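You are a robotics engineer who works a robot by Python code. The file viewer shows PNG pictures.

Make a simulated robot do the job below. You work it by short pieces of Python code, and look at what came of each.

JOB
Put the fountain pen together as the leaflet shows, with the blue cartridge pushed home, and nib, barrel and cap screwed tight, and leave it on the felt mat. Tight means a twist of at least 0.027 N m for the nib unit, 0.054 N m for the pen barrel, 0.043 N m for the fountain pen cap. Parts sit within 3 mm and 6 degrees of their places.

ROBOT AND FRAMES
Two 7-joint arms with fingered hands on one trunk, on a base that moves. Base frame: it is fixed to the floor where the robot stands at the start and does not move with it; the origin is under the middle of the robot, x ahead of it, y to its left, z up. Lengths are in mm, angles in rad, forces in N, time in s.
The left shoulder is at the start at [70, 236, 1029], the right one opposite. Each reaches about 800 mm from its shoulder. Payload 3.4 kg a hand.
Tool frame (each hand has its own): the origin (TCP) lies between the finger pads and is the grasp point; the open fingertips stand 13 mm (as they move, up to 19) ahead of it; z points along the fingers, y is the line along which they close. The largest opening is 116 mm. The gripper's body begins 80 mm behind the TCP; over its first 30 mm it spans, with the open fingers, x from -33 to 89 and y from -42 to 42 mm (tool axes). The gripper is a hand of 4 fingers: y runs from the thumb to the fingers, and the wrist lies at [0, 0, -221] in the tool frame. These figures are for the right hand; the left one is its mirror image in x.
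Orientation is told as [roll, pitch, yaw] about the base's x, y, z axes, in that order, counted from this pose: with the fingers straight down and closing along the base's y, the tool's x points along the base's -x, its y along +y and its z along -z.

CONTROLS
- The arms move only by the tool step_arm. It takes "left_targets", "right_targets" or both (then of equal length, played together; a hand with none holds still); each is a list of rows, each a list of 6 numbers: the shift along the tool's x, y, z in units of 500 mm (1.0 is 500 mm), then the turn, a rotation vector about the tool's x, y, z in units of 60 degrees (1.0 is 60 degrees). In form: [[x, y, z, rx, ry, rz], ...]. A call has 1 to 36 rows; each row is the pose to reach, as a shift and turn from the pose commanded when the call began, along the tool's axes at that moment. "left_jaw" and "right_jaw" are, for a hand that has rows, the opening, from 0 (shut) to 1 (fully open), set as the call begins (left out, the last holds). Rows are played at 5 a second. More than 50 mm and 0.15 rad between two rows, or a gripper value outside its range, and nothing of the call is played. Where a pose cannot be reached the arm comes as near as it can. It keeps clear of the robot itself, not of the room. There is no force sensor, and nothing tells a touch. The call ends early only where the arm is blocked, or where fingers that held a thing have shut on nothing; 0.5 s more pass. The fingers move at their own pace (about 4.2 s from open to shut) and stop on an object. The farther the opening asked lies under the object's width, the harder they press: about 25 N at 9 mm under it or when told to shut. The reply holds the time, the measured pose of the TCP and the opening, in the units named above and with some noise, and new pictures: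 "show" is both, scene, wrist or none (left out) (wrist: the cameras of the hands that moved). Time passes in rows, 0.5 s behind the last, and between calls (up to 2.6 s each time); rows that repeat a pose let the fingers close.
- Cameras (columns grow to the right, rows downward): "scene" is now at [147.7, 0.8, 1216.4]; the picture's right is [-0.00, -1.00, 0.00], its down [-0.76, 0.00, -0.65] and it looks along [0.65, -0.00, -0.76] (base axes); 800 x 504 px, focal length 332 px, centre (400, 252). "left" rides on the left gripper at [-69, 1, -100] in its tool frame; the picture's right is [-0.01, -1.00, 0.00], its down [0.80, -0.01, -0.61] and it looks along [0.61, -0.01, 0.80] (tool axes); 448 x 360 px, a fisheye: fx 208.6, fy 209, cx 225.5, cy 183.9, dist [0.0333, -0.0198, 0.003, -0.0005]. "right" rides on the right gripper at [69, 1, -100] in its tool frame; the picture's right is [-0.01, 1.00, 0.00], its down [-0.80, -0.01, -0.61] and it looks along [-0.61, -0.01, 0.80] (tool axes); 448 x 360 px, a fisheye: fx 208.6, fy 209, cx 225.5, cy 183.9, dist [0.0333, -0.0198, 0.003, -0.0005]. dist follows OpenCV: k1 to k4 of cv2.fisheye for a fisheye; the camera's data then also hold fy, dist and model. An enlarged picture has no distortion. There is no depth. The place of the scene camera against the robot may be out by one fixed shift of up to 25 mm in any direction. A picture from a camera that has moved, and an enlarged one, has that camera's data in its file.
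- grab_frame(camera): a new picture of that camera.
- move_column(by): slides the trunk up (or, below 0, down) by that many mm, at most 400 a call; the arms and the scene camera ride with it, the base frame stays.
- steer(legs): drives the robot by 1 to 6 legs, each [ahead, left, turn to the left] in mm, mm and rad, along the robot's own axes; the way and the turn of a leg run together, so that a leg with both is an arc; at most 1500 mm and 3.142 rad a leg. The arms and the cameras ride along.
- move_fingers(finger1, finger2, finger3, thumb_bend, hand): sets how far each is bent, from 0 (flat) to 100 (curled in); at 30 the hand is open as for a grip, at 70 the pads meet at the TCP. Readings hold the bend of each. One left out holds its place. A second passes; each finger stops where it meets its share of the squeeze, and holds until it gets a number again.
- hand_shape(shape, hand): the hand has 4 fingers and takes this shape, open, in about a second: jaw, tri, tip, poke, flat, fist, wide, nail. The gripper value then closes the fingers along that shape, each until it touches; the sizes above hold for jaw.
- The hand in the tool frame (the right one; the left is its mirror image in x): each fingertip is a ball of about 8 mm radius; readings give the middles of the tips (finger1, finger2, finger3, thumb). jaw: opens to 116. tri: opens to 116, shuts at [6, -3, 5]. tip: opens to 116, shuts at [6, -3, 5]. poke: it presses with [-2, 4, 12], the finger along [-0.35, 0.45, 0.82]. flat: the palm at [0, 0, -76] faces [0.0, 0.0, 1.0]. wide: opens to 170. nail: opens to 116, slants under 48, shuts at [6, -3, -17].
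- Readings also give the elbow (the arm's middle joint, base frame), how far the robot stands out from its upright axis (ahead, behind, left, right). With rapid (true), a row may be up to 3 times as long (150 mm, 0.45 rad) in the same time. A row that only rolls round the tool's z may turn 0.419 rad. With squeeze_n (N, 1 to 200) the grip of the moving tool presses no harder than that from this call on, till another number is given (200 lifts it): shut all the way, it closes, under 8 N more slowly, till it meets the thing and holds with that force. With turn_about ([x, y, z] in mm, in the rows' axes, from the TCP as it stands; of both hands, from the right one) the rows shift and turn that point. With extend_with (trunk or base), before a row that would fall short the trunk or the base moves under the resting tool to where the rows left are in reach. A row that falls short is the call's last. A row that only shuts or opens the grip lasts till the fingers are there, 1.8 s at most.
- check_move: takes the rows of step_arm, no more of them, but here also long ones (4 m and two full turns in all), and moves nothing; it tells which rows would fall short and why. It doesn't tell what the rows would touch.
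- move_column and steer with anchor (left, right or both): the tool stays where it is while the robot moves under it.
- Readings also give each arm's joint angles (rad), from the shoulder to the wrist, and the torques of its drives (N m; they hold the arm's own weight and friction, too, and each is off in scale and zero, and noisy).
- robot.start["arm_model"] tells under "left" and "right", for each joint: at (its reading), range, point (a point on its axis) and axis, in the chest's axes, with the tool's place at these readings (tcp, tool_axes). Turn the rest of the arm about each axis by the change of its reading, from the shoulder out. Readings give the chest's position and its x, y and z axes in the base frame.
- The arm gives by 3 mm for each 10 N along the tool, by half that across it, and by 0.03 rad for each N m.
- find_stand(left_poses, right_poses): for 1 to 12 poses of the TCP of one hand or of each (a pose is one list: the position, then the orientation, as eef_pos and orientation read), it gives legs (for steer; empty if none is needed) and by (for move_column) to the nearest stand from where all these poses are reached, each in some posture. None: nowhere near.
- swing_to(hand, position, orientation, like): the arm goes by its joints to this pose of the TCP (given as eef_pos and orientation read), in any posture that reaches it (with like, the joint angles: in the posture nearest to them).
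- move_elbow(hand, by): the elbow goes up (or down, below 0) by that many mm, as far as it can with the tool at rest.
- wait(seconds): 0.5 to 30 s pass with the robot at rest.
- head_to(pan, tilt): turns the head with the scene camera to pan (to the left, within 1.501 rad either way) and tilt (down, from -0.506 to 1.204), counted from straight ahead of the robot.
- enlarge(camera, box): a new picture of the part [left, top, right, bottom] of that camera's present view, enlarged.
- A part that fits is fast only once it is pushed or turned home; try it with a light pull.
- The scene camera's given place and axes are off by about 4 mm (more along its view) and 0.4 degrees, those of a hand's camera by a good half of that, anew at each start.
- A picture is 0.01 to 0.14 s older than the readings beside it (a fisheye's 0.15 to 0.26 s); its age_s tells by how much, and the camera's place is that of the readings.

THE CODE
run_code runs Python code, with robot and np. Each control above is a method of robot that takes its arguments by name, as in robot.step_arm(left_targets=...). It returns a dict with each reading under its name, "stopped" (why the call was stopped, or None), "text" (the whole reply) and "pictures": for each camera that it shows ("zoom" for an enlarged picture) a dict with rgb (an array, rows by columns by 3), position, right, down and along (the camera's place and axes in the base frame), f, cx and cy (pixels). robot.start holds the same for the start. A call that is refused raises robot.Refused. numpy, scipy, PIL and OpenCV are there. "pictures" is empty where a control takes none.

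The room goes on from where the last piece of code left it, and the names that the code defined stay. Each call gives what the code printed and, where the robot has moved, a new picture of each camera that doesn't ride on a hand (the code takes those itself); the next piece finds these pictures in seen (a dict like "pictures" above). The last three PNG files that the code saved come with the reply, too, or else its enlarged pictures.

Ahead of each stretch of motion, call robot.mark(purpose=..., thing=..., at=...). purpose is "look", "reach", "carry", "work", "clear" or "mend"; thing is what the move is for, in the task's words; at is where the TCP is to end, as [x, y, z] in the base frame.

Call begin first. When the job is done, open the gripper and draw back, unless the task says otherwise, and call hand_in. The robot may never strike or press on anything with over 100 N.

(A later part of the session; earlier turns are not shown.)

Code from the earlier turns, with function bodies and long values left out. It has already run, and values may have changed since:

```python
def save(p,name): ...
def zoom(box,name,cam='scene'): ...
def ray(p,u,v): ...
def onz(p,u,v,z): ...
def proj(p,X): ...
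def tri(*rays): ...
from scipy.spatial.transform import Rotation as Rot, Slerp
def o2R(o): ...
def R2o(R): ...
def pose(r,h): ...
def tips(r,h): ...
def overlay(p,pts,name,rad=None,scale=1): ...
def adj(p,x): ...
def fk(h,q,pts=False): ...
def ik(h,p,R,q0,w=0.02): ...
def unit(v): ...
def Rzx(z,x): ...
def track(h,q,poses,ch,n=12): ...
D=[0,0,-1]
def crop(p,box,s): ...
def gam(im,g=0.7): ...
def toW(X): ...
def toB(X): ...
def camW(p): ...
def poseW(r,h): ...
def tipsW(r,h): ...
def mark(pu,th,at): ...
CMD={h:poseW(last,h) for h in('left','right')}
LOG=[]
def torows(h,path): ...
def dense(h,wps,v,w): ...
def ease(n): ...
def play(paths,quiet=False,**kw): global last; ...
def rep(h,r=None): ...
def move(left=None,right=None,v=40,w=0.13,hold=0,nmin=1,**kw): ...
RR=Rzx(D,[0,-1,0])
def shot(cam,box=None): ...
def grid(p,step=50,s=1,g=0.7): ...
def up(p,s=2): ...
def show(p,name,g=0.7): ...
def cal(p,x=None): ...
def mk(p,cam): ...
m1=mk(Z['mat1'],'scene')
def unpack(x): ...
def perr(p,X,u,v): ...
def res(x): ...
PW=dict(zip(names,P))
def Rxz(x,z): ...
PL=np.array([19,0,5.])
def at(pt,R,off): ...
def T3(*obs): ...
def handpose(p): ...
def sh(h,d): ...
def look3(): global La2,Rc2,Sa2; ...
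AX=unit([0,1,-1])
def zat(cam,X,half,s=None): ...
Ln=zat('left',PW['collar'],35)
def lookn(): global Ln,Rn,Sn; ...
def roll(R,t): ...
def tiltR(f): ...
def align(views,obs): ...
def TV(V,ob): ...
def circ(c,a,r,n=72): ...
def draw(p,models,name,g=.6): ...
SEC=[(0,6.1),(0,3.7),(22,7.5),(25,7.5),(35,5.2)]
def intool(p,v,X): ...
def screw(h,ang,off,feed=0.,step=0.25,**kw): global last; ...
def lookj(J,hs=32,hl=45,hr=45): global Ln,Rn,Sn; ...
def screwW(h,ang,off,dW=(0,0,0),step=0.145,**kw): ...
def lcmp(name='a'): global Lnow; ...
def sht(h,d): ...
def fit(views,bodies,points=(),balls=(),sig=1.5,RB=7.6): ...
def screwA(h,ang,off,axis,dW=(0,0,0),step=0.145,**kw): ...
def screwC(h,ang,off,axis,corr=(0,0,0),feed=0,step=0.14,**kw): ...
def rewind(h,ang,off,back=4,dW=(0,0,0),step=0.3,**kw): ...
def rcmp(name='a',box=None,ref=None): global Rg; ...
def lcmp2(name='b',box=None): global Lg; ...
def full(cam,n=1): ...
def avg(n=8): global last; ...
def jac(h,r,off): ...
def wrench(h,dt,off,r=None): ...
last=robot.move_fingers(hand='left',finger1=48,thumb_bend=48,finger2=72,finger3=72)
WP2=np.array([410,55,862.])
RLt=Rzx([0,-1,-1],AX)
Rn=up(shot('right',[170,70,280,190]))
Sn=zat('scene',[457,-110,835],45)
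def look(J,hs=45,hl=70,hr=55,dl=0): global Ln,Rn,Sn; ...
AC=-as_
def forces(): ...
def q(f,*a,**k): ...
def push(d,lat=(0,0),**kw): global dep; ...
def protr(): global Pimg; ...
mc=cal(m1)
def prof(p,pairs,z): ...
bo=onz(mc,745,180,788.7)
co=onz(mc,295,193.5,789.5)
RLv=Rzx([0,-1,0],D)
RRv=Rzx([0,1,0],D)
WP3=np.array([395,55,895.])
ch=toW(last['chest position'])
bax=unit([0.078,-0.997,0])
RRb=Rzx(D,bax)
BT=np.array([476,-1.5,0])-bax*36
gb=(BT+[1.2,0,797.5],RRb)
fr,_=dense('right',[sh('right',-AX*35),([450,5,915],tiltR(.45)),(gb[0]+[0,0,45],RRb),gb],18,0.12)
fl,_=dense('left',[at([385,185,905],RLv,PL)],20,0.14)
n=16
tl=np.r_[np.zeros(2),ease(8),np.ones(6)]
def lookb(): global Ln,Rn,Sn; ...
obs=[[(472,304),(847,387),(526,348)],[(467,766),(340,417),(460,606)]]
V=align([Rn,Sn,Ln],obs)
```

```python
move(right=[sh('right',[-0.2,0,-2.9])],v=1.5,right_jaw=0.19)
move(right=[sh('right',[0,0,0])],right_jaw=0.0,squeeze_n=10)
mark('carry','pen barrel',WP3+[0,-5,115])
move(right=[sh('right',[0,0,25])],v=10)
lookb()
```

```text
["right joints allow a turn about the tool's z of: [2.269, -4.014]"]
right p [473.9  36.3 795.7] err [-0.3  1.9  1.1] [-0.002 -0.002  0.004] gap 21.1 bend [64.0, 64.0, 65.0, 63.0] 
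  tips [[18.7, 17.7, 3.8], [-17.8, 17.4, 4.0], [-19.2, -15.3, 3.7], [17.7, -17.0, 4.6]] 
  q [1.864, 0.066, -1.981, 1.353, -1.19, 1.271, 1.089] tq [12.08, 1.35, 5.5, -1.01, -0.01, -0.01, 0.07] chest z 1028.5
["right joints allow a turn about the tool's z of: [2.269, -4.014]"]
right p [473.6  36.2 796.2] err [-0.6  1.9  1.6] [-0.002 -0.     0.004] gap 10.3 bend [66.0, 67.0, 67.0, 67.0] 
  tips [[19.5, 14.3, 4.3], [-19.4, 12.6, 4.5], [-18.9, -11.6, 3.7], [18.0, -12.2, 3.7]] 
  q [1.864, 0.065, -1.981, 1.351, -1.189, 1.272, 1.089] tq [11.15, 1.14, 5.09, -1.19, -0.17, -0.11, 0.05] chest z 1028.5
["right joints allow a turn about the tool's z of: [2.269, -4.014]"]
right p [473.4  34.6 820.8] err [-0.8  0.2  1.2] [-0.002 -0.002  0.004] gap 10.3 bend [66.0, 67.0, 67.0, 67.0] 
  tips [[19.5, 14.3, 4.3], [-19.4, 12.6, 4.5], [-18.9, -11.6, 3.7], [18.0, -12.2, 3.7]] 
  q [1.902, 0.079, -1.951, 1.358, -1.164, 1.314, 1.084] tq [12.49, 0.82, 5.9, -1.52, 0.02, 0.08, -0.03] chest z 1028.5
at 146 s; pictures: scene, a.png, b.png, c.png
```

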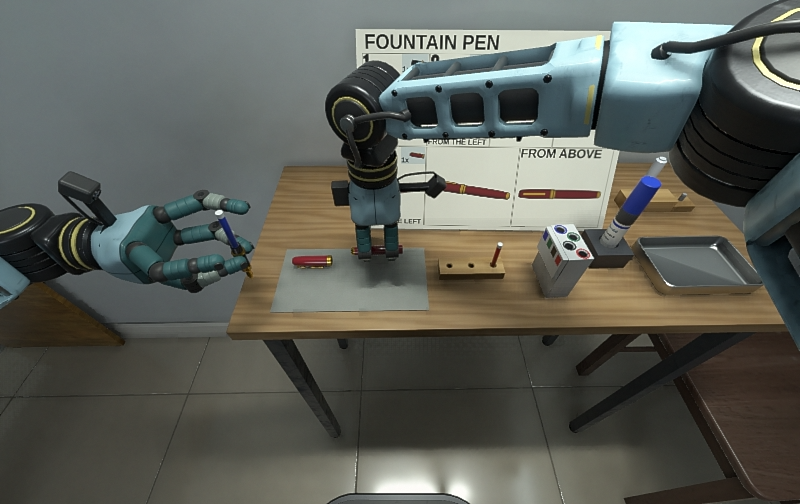

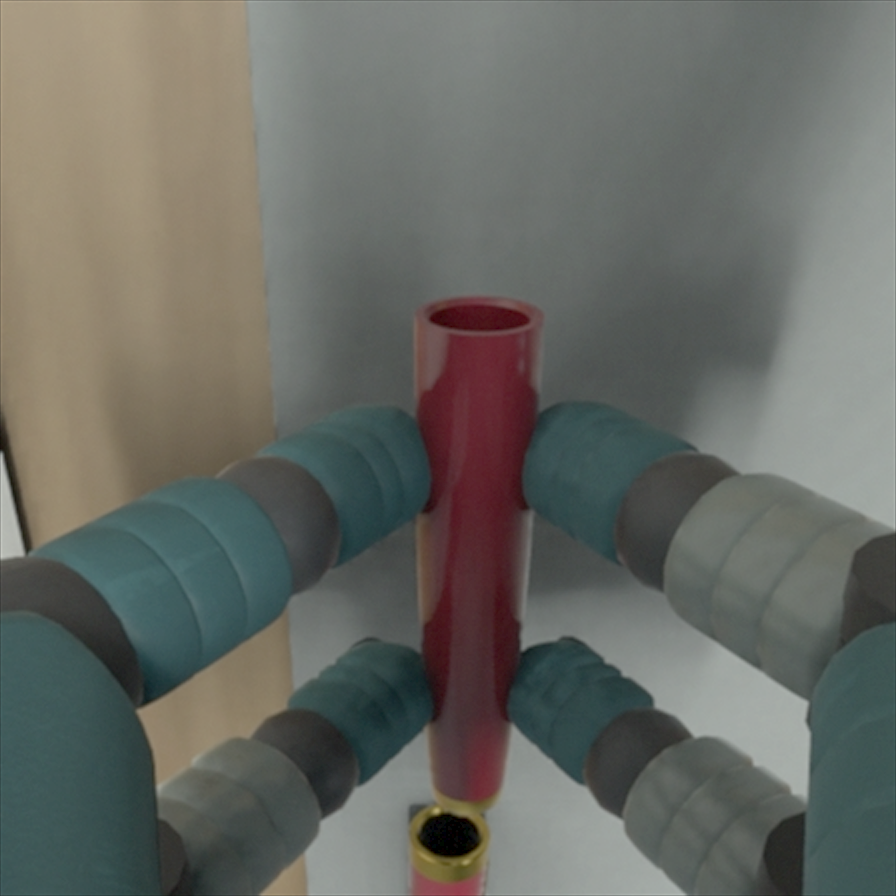

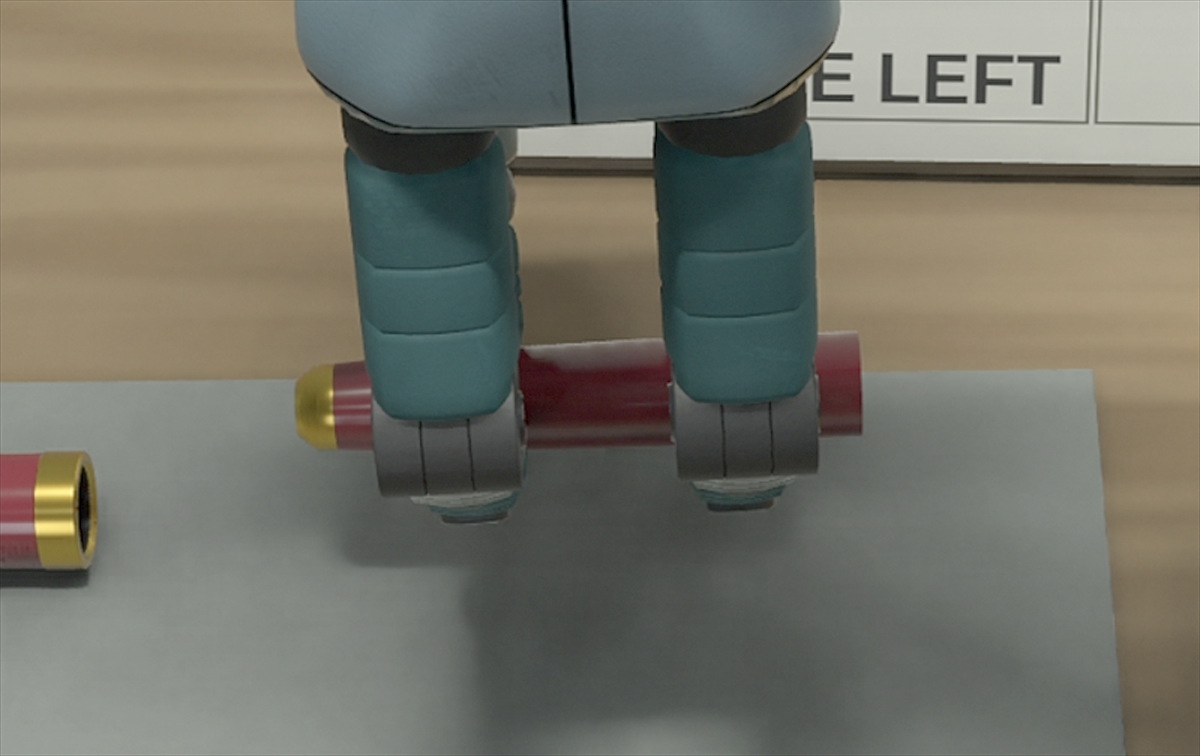

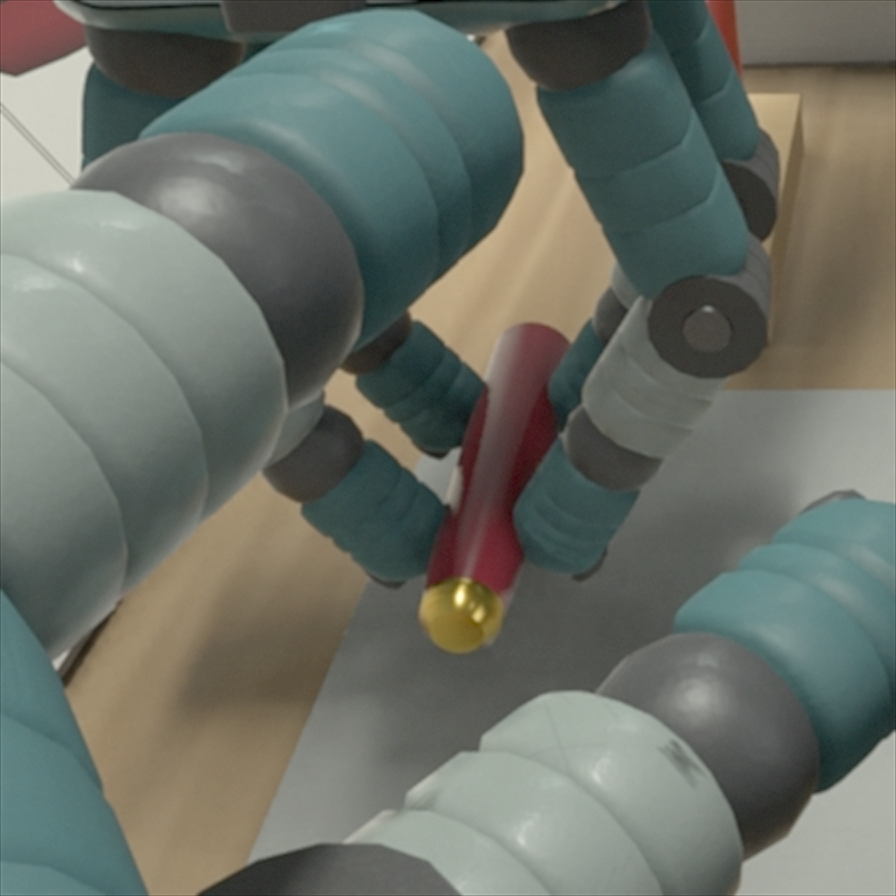

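```python
BOFF=np.array([38,1,6.])
tgt=at(WP3+[0,2,81],RRv,BOFF)
fr,_=dense('right',[([450,10,900],tiltR(.7)),([410,15,1010],tiltR(1.7)),tgt],25,0.13)
fl,_=dense('left',[at(WP3,RLv,PL)],20,0.14)
n=16;tl=np.r_[np.zeros(6),ease(10)]
play({'right':[fr(t) for t in ease(n)],'left':[fl(t) for t in tl]})
last=robot.move_fingers(hand='left',finger1=38,thumb_bend=38);LOG.append(last);rep('left')
def lookv(J,hs=70,hl=110,hr=110):
    global Rn,Sn,Ln
    Rn=up(shot('right',[110,5,340,235]));Ln=up(shot('left',[105,10,345,250]));Sn=up(zat('scene',J,hs),1.5)
    show(Rn,'a',.6);show(Sn,'b',.6);show(Ln,'c',.6)
lookv(WP3+[0,0,75],110)
```

```text
["left joints allow a turn about the tool's z of: [3.491, -2.967]", "right joints allow a turn about the tool's z of: [3.84, -3.84]"]
right p [ 394.7   53.1 1014. ] err [-1.3  2.1  0. ] [-0.001 -0.002  0.002] gap 10.4 bend [66.0, 67.0, 67.0, 67.0] 
  tips [[19.5, 14.3, 4.3], [-19.4, 12.6, 4.5], [-18.9, -11.6, 3.7], [18.0, -12.2, 3.7]] 
  q [1.227, 0.915, -1.246, 2.114, -0.475, 0.44, 0.347] tq [8.69, 0.41, 6.69, 1.83, 0.37, -0.29, 0.02] chest z 1029.3
left p [394.7  58.2 915.5] err [-0.3 -1.8  1.5] [ 0.002 -0.    -0.   ] gap 64.5 bend [48.0, 68.0, 67.0, 48.0] 
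  tips [[-19.5, 39.6, 5.7], [18.4, 11.2, 4.8], [19.2, -10.8, 4.8], [-19.1, -39.6, 4.6]] 
  q [0.276, 0.864, -0.408, 2.049, 2.321, -0.958, 0.311] tq [6.98, 4.15, 4.91, 2.83, 0.68, 0.31, 0.0] chest z 1029.3
left p [394.3  59.1 913.8] err [-0.7 -0.9 -0.2] [ 0.003  0.    -0.001] gap 91.3 bend [40.0, 68.0, 67.0, 38.0] 
  tips [[-18.8, 51.6, 4.1], [18.4, 11.2, 4.8], [19.2, -10.8, 4.8], [-18.9, -54.4, 5.4]] 
  q [0.274, 0.864, -0.408, 2.046, 2.321, -0.96, 0.307] tq [7.55, 4.52, 4.67, 3.12, 0.68, 0.35, 0.03] chest z 1029.3
at 151 s; pictures: scene, a.png, b.png, c.png
```

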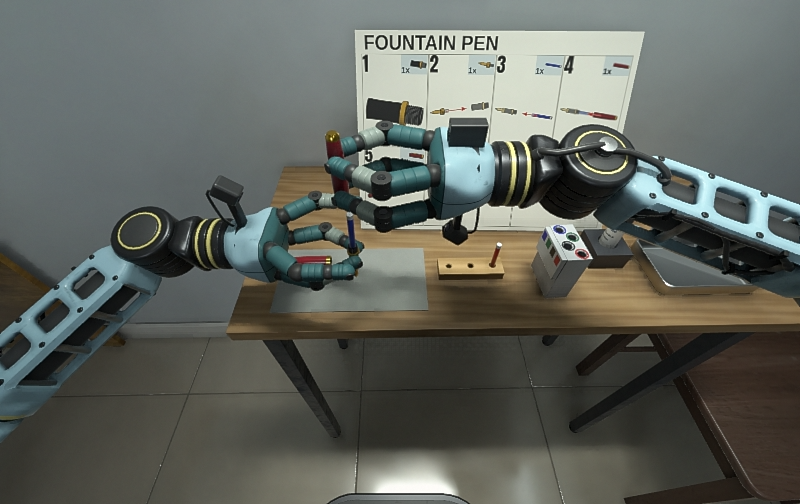

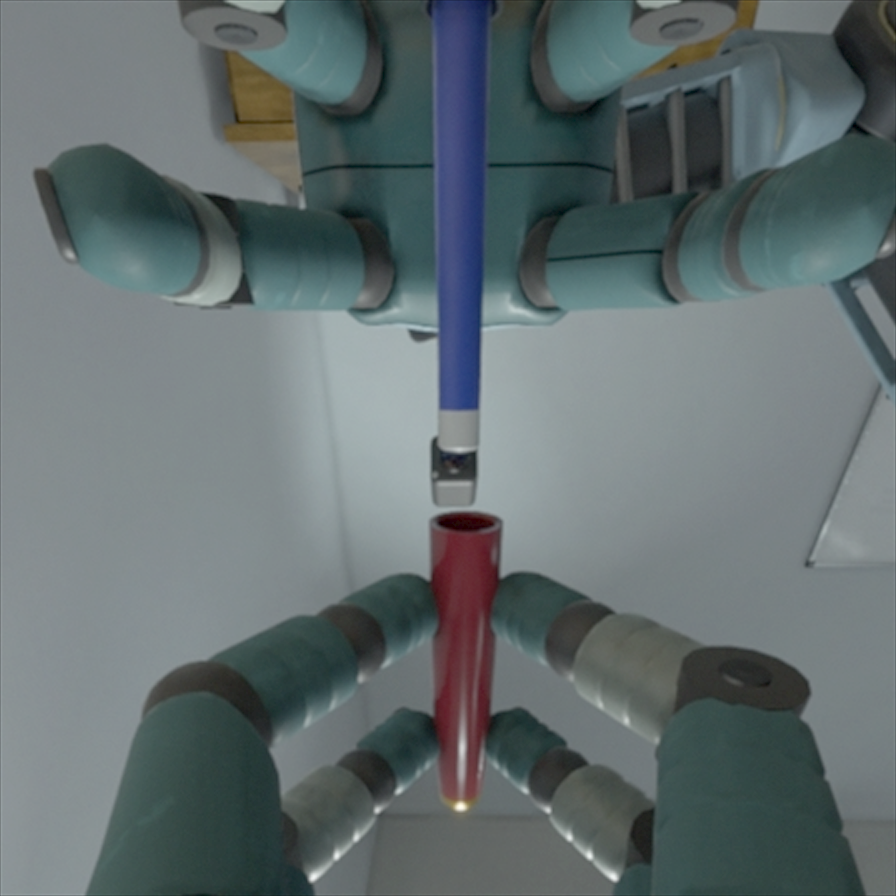

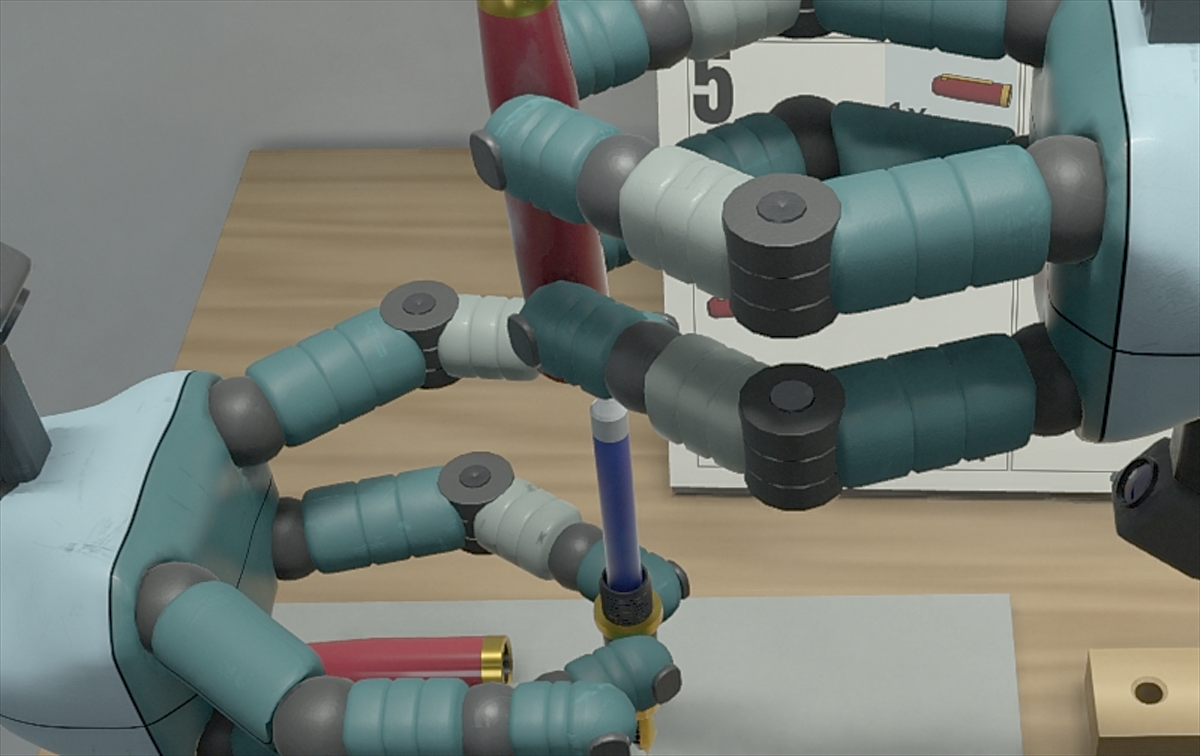

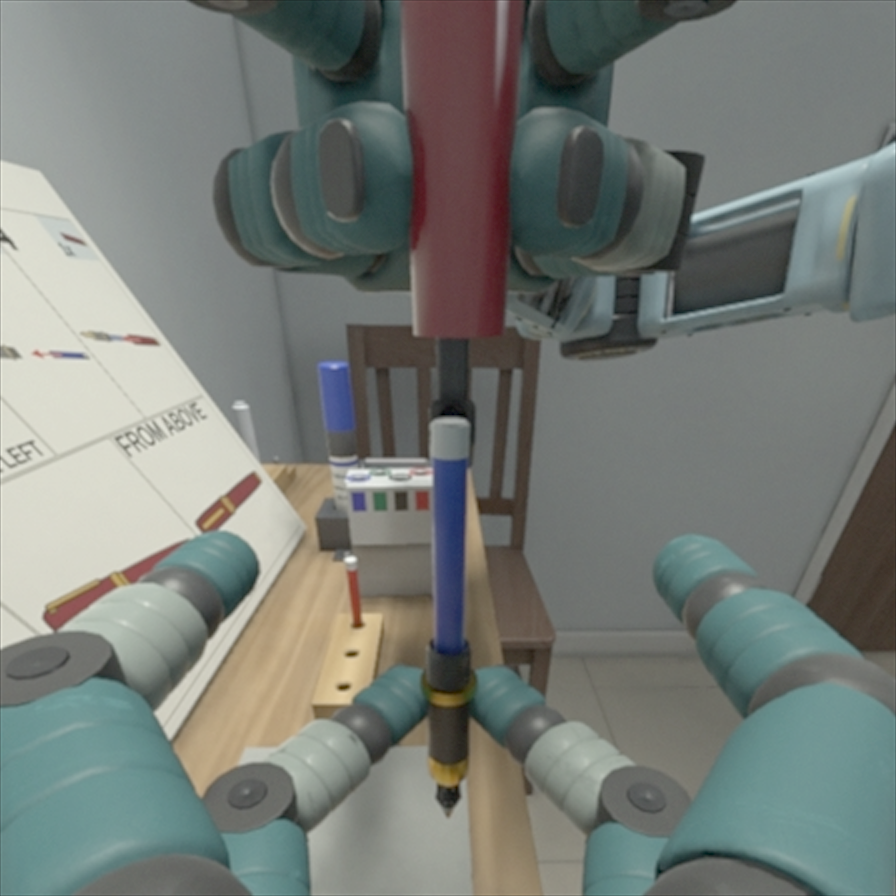

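```python
S2=up(shot('scene',[290,122,390,207]),1.5);S3=up(shot('scene',[305,195,405,280]),1.5);show(S2,'a',.6);show(S3,'b',.6)
```

```text
at 151 s; pictures: a.png, b.png
```

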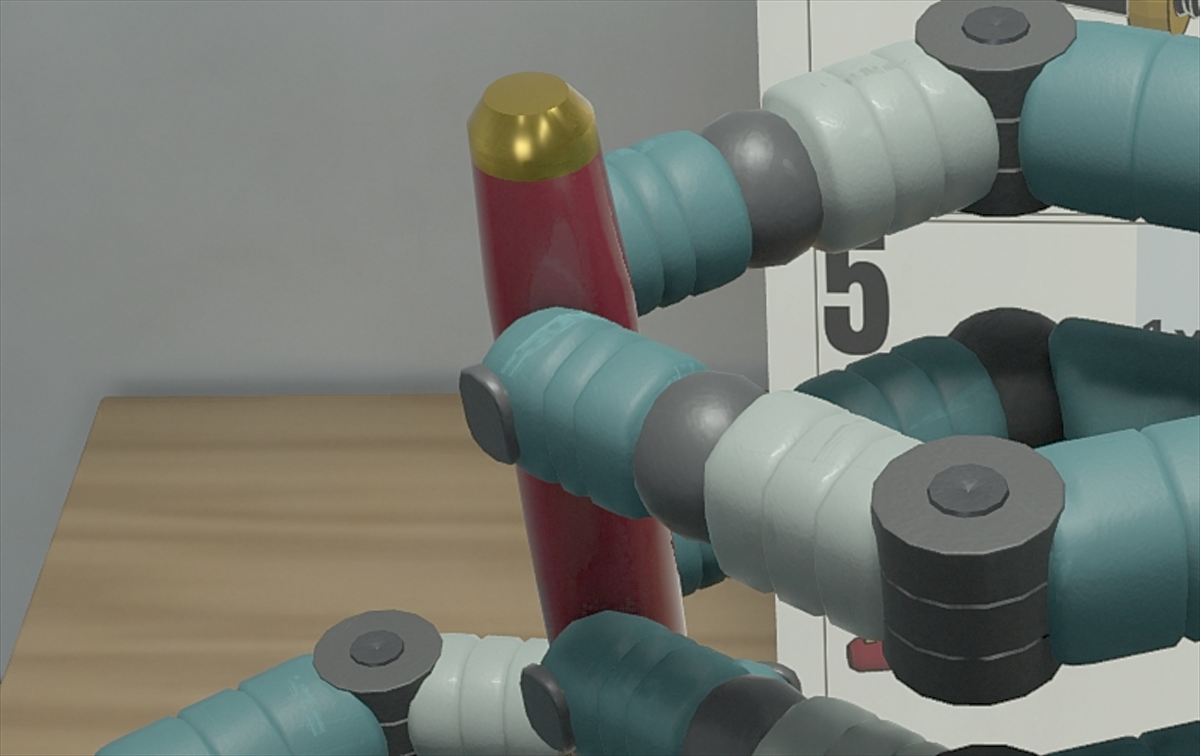

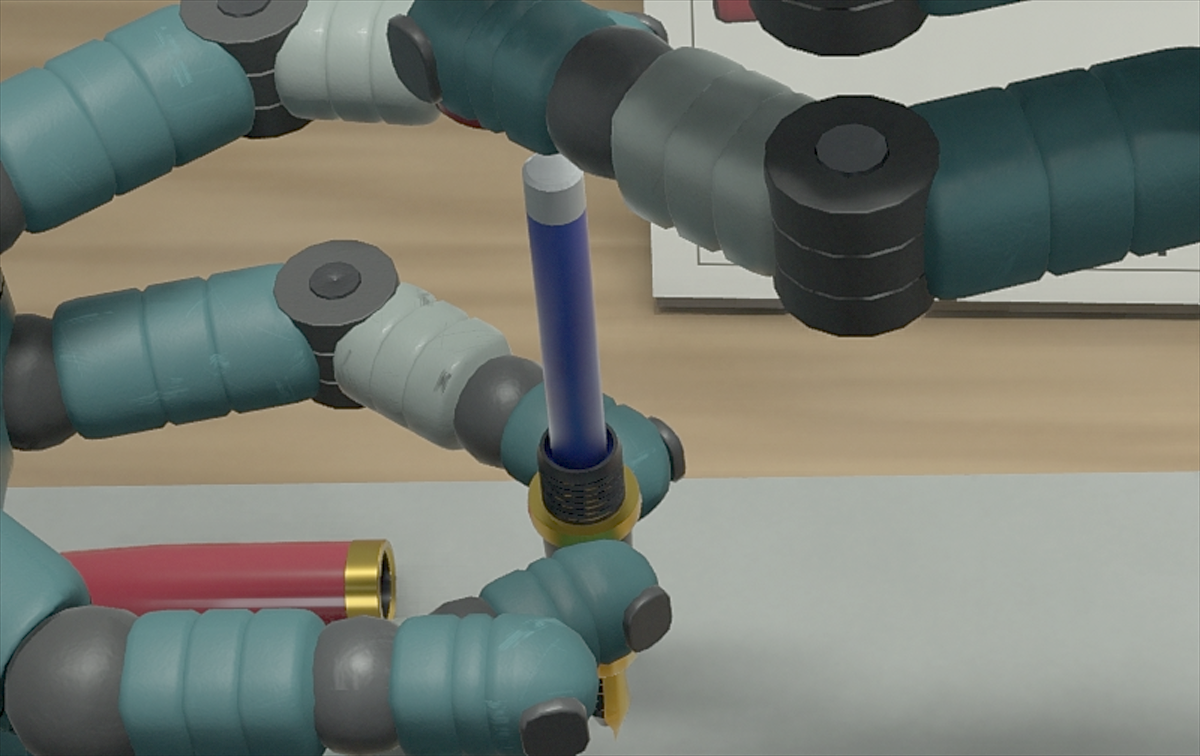

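```python
def cv(p,ref,uvs): return [((u-p['cx'])/p['f']*ref['f']+ref['cx'],(v-p['cy'])/p['f']*ref['f']+ref['cy']) for u,v in uvs]
obS=[(0,83,0,[(458.5,450)]),(1,83,0,cv(S3,Sn,[(553,171)])),(2,83,0,[(451,420)]),(1,35,0,cv(S3,Sn,[(579,444)])),(1,25,7.4,cv(S3,Sn,[(528,497),(640,495),(584,536)])),(2,35,0,[(449,646)]),(2,25,7.4,[(420,683),(478,683)]),
(0,'s',3.55,[(431,30),(490,30),(440,400),(478,400)]),(2,'s',3.55,[(433,470),(468,470),(436,640),(463,640)]),(2,-7.7,5.9,[(448,786),(429,770),(468,770)])]
obB=[(0,0,0,[(466,522)]),(2,0,0,[(459,335)]),(1,80,0,cv(S2,Sn,[(527,94)])),(1,0,7.55,cv(S3,Sn,[(470,126),(445,114)])),(1,'s',7.78,cv(S2,Sn,[(533,550),(675,550),(544,620),(684,620)])),(0,74.5,6.1,[(440,796),(481,796)]),(2,'s',7.78,[(402,10),(523,10),(412,270),(508,270)])]
V,Bd,P,Bl=fit([Rn,Sn,Ln],[(WP3-[0,0,15],[0,0,1],obS),(WP3+[0,3,81],[0,0,1],obB)])
(cs,as_),(cb,ab)=Bd
print('sec axis',as_,'barrel axis',ab,'mouth rel cart top',cb-(cs+83*as_),'mouth in R',intool(Rn,V[0],cb),'face in L',intool(Ln,V[2],cs))
BAR=[(0,7.55),(0,5.9),(20,7.8),(54,7.27),(74.5,6.1),(80,3.9)]
for p,n in zip(V,'abc'): draw(p,[(cs,as_,SEC[2:]+[(-7.7,5.9),(83,3.5)]),(cb,ab,BAR)],n)
```

```text
rms mm 0.273 max 0.7 at 32 cam shifts [-1.6  1.5 -0.4  2.3  0.2 -0.4 -0.2 -2.   0.8]
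sec axis [ 0.001 -0.039  0.999] barrel axis [0.009 0.008 1.   ] mouth rel cart top [-1.314  3.922 13.734] mouth in R [36.644  0.951  4.61 ] face in L [33.958 -0.183 -0.07 ]
at 151 s; pictures: a.png, b.png, c.png
```

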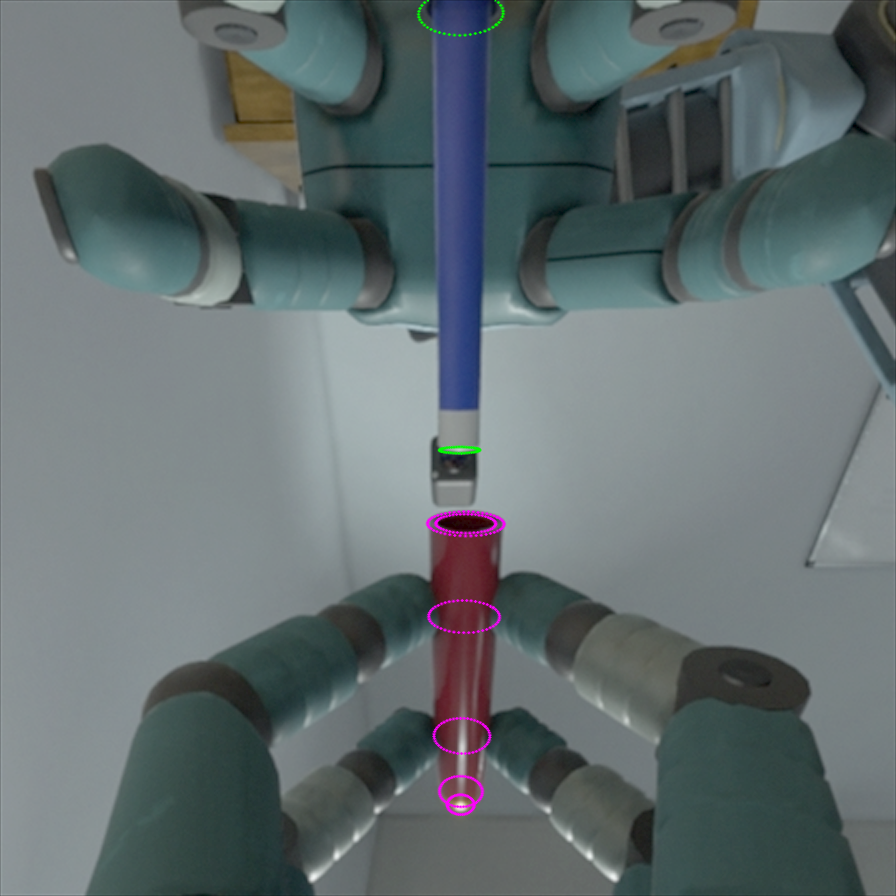

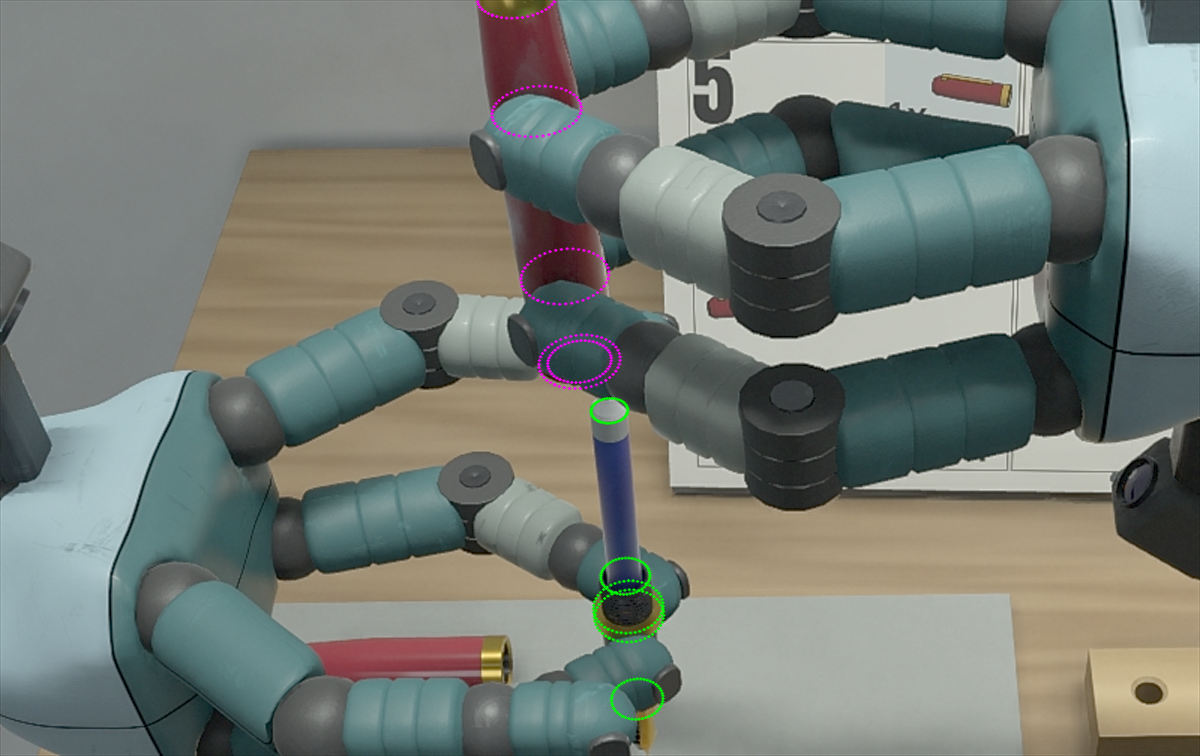

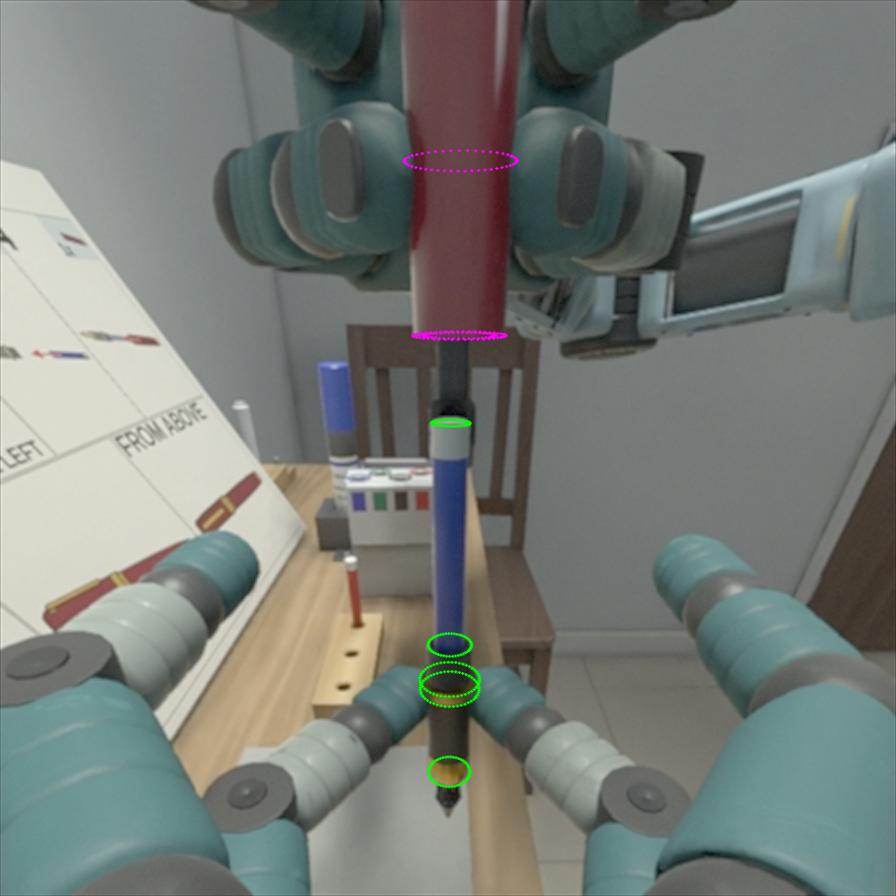

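```python
BOFF=np.array([37,1,5.5]);m0=CMD['right'][0]+CMD['right'][1]@BOFF
Rb_=Rot.from_rotvec(np.cross(ab,as_)).as_matrix()@CMD['right'][1];faceC=m0+(cs-cb)
mark('carry','pen barrel',at(faceC+as_*29,Rb_,BOFF)[0])
move(right=[at(faceC+as_*88,Rb_,BOFF),at(faceC+as_*38,Rb_,BOFF)],v=7);rep('left')
def lookv2():
    global Rn,Sn,Ln
    Rn=up(shot('right',[160,50,290,180]));Ln=up(shot('left',[160,110,290,240]));Sn=up(zat('scene',WP3+[0,0,35],80),1.5)
    show(Rn,'a',.6);show(Sn,'b',.6);show(Ln,'c',.6)
lookv2()
```

```text
["right joints allow a turn about the tool's z of: [4.189, -3.665]"]
right p [395.   47.2 955. ] err [-1.9  0.1 -0. ] [-0.002  0.001  0.003] gap 10.4 bend [66.0, 67.0, 67.0, 67.0] 
  tips [[19.5, 14.3, 4.3], [-19.4, 12.6, 4.5], [-18.9, -11.6, 3.7], [18.0, -12.2, 3.7]] 
  q [0.96, 0.894, -1.171, 2.073, -0.443, 0.485, 0.098] tq [9.2, 1.01, 6.02, 2.57, 0.29, -0.13, 0.01] chest z 1029.3
left p [394.3  59.1 913.8] err [-0.7 -0.9 -0.2] [ 0.003  0.    -0.002] gap 91.7 bend [39.0, 68.0, 67.0, 38.0] 
  tips [[-19.5, 52.5, 3.8], [18.4, 11.2, 4.8], [19.2, -10.8, 4.8], [-18.9, -54.4, 5.4]] 
  q [0.274, 0.864, -0.408, 2.046, 2.321, -0.96, 0.307] tq [7.39, 4.2, 4.58, 3.11, 0.68, 0.34, 0.03] chest z 1029.3
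at 154 s; pictures: scene, a.png, b.png, c.png
```

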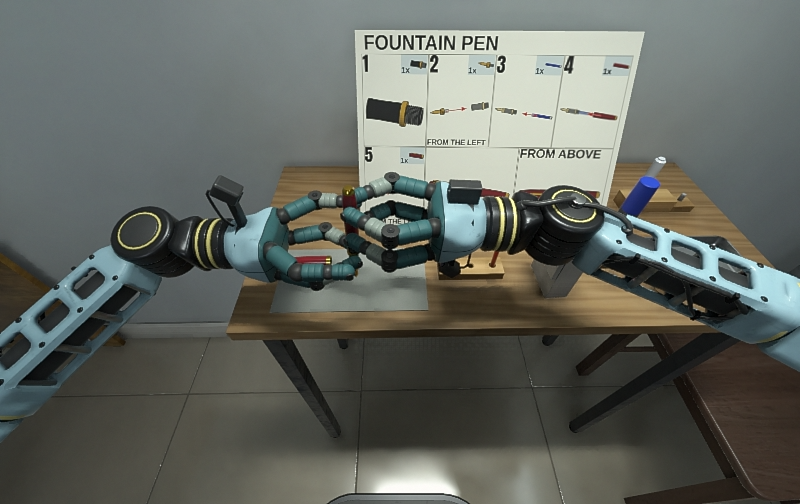

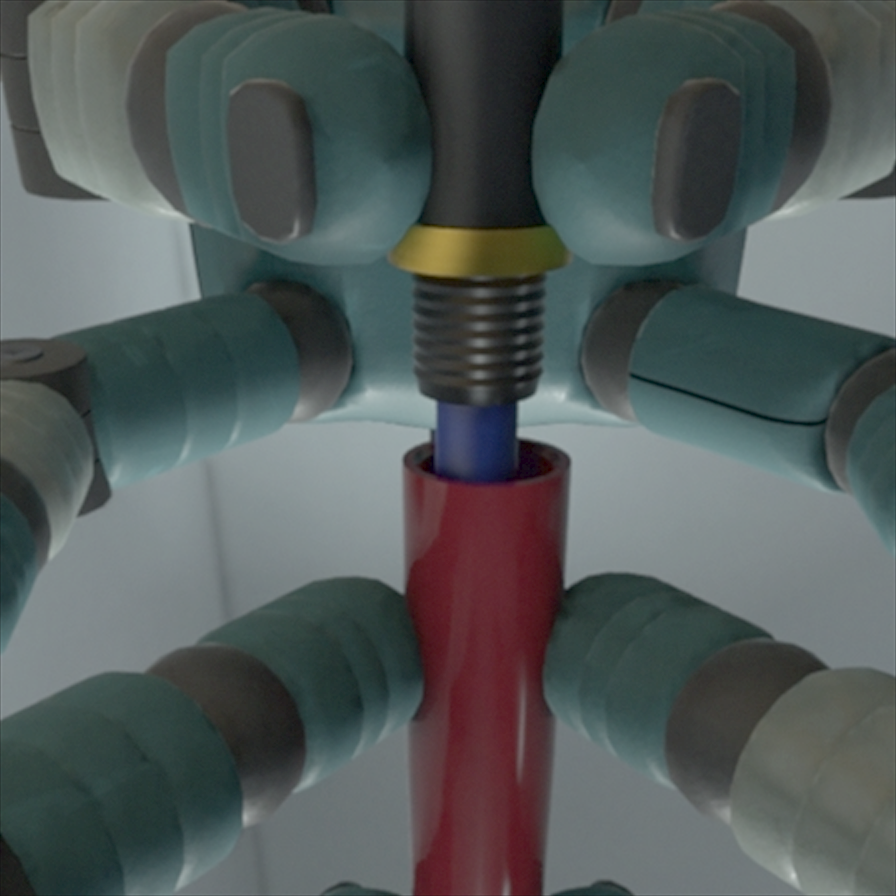

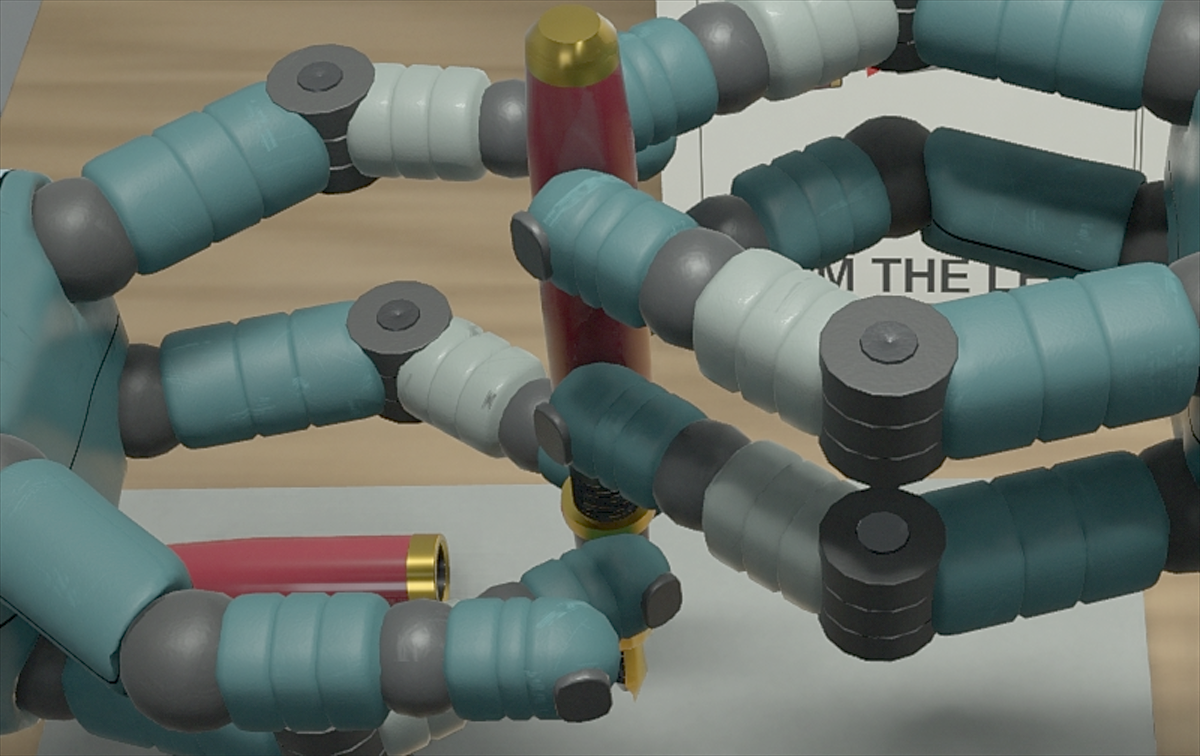

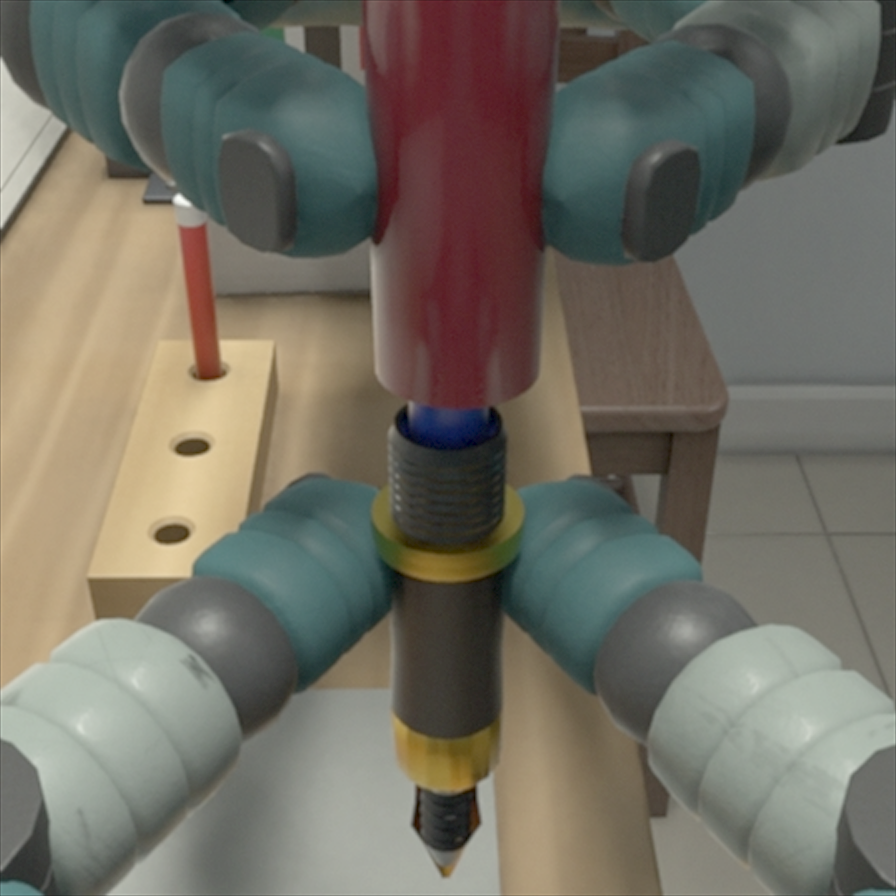

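```python
obS=[(0,35,0,[(478,396)]),(2,35,0,[(448,425)]),(0,25,7.4,[(389,261),(572,261),(480,277)]),(2,25,7.4,[(371,515),(525,515),(448,557)]),(1,25,7.4,[(561,497),(607,531),(650,515)]),(2,-7.7,5.9,[(446,793),(394,757),(499,757)]),(0,'s',3.55,[(436,420),(517,420)])]
obB=[(0,0,7.5,[(402,460),(572,460),(487,483)]),(2,0,7.5,[(375,372),(540,372),(457,408)]),(1,80,0,[(569,25)]),(1,'s',7.78,[(547,345),(649,345)]),(0,'s',7.78,[(408,760),(554,760)]),(2,'s',7.78,[(364,30),(558,30)])]
V,Bd,P,Bl=fit([Rn,Sn,Ln],[(cs,as_,obS),(cs+40*as_,as_,obB)],[[None,(636,702),(446,879)]])
(cs,as2),(cb,ab)=Bd;d=cb-(cs+35*as2);print(as2,ab,d)
dl=d-as_*(d@as_);print(dl,d@as_)
base={h:np.array(last[h+'_joint torques']) for h in('left','right')}
if np.linalg.norm(dl)<2:
    move(right=[sh('right',-dl-as_*2.5),sh('right',-d-as_*5)],v=3);print(forces())
lookv2()
```

```text
rms mm 0.161 max 0.45 at 1 cam shifts [-0.3 -1.3 -0.6  0.2  0.6  0.8  0.2  0.5 -0.1]
[ 0.002 -0.05   0.999] [ 0.001 -0.04   0.999] [-0.839 -0.97   5.326]
[-0.847 -0.761 -0.028] 5.358407078615796
["right joints allow a turn about the tool's z of: [4.189, -3.665]"]
right p [396.1  46.8 946.7] err [-1.7 -1.5  2. ] [0.003 0.    0.001] gap 10.4 bend [66.0, 67.0, 67.0, 67.0] 
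  tips [[19.5, 14.3, 4.3], [-19.4, 12.6, 4.5], [-18.9, -11.6, 3.7], [18.0, -12.2, 3.7]] 
  q [0.932, 0.885, -1.166, 2.058, -0.443, 0.496, 0.07] tq [6.05, 1.84, 3.54, 1.15, -0.4, 0.01, -0.02] chest z 1029.3
(array([-7.063, -0.024,  0.638,  0.019,  0.004,  0.01 ]), array([ 6.547,  0.118, -0.394, -0.001, -0.007, -0.031]))
at 155 s; pictures: scene, a.png, b.png, c.png
```

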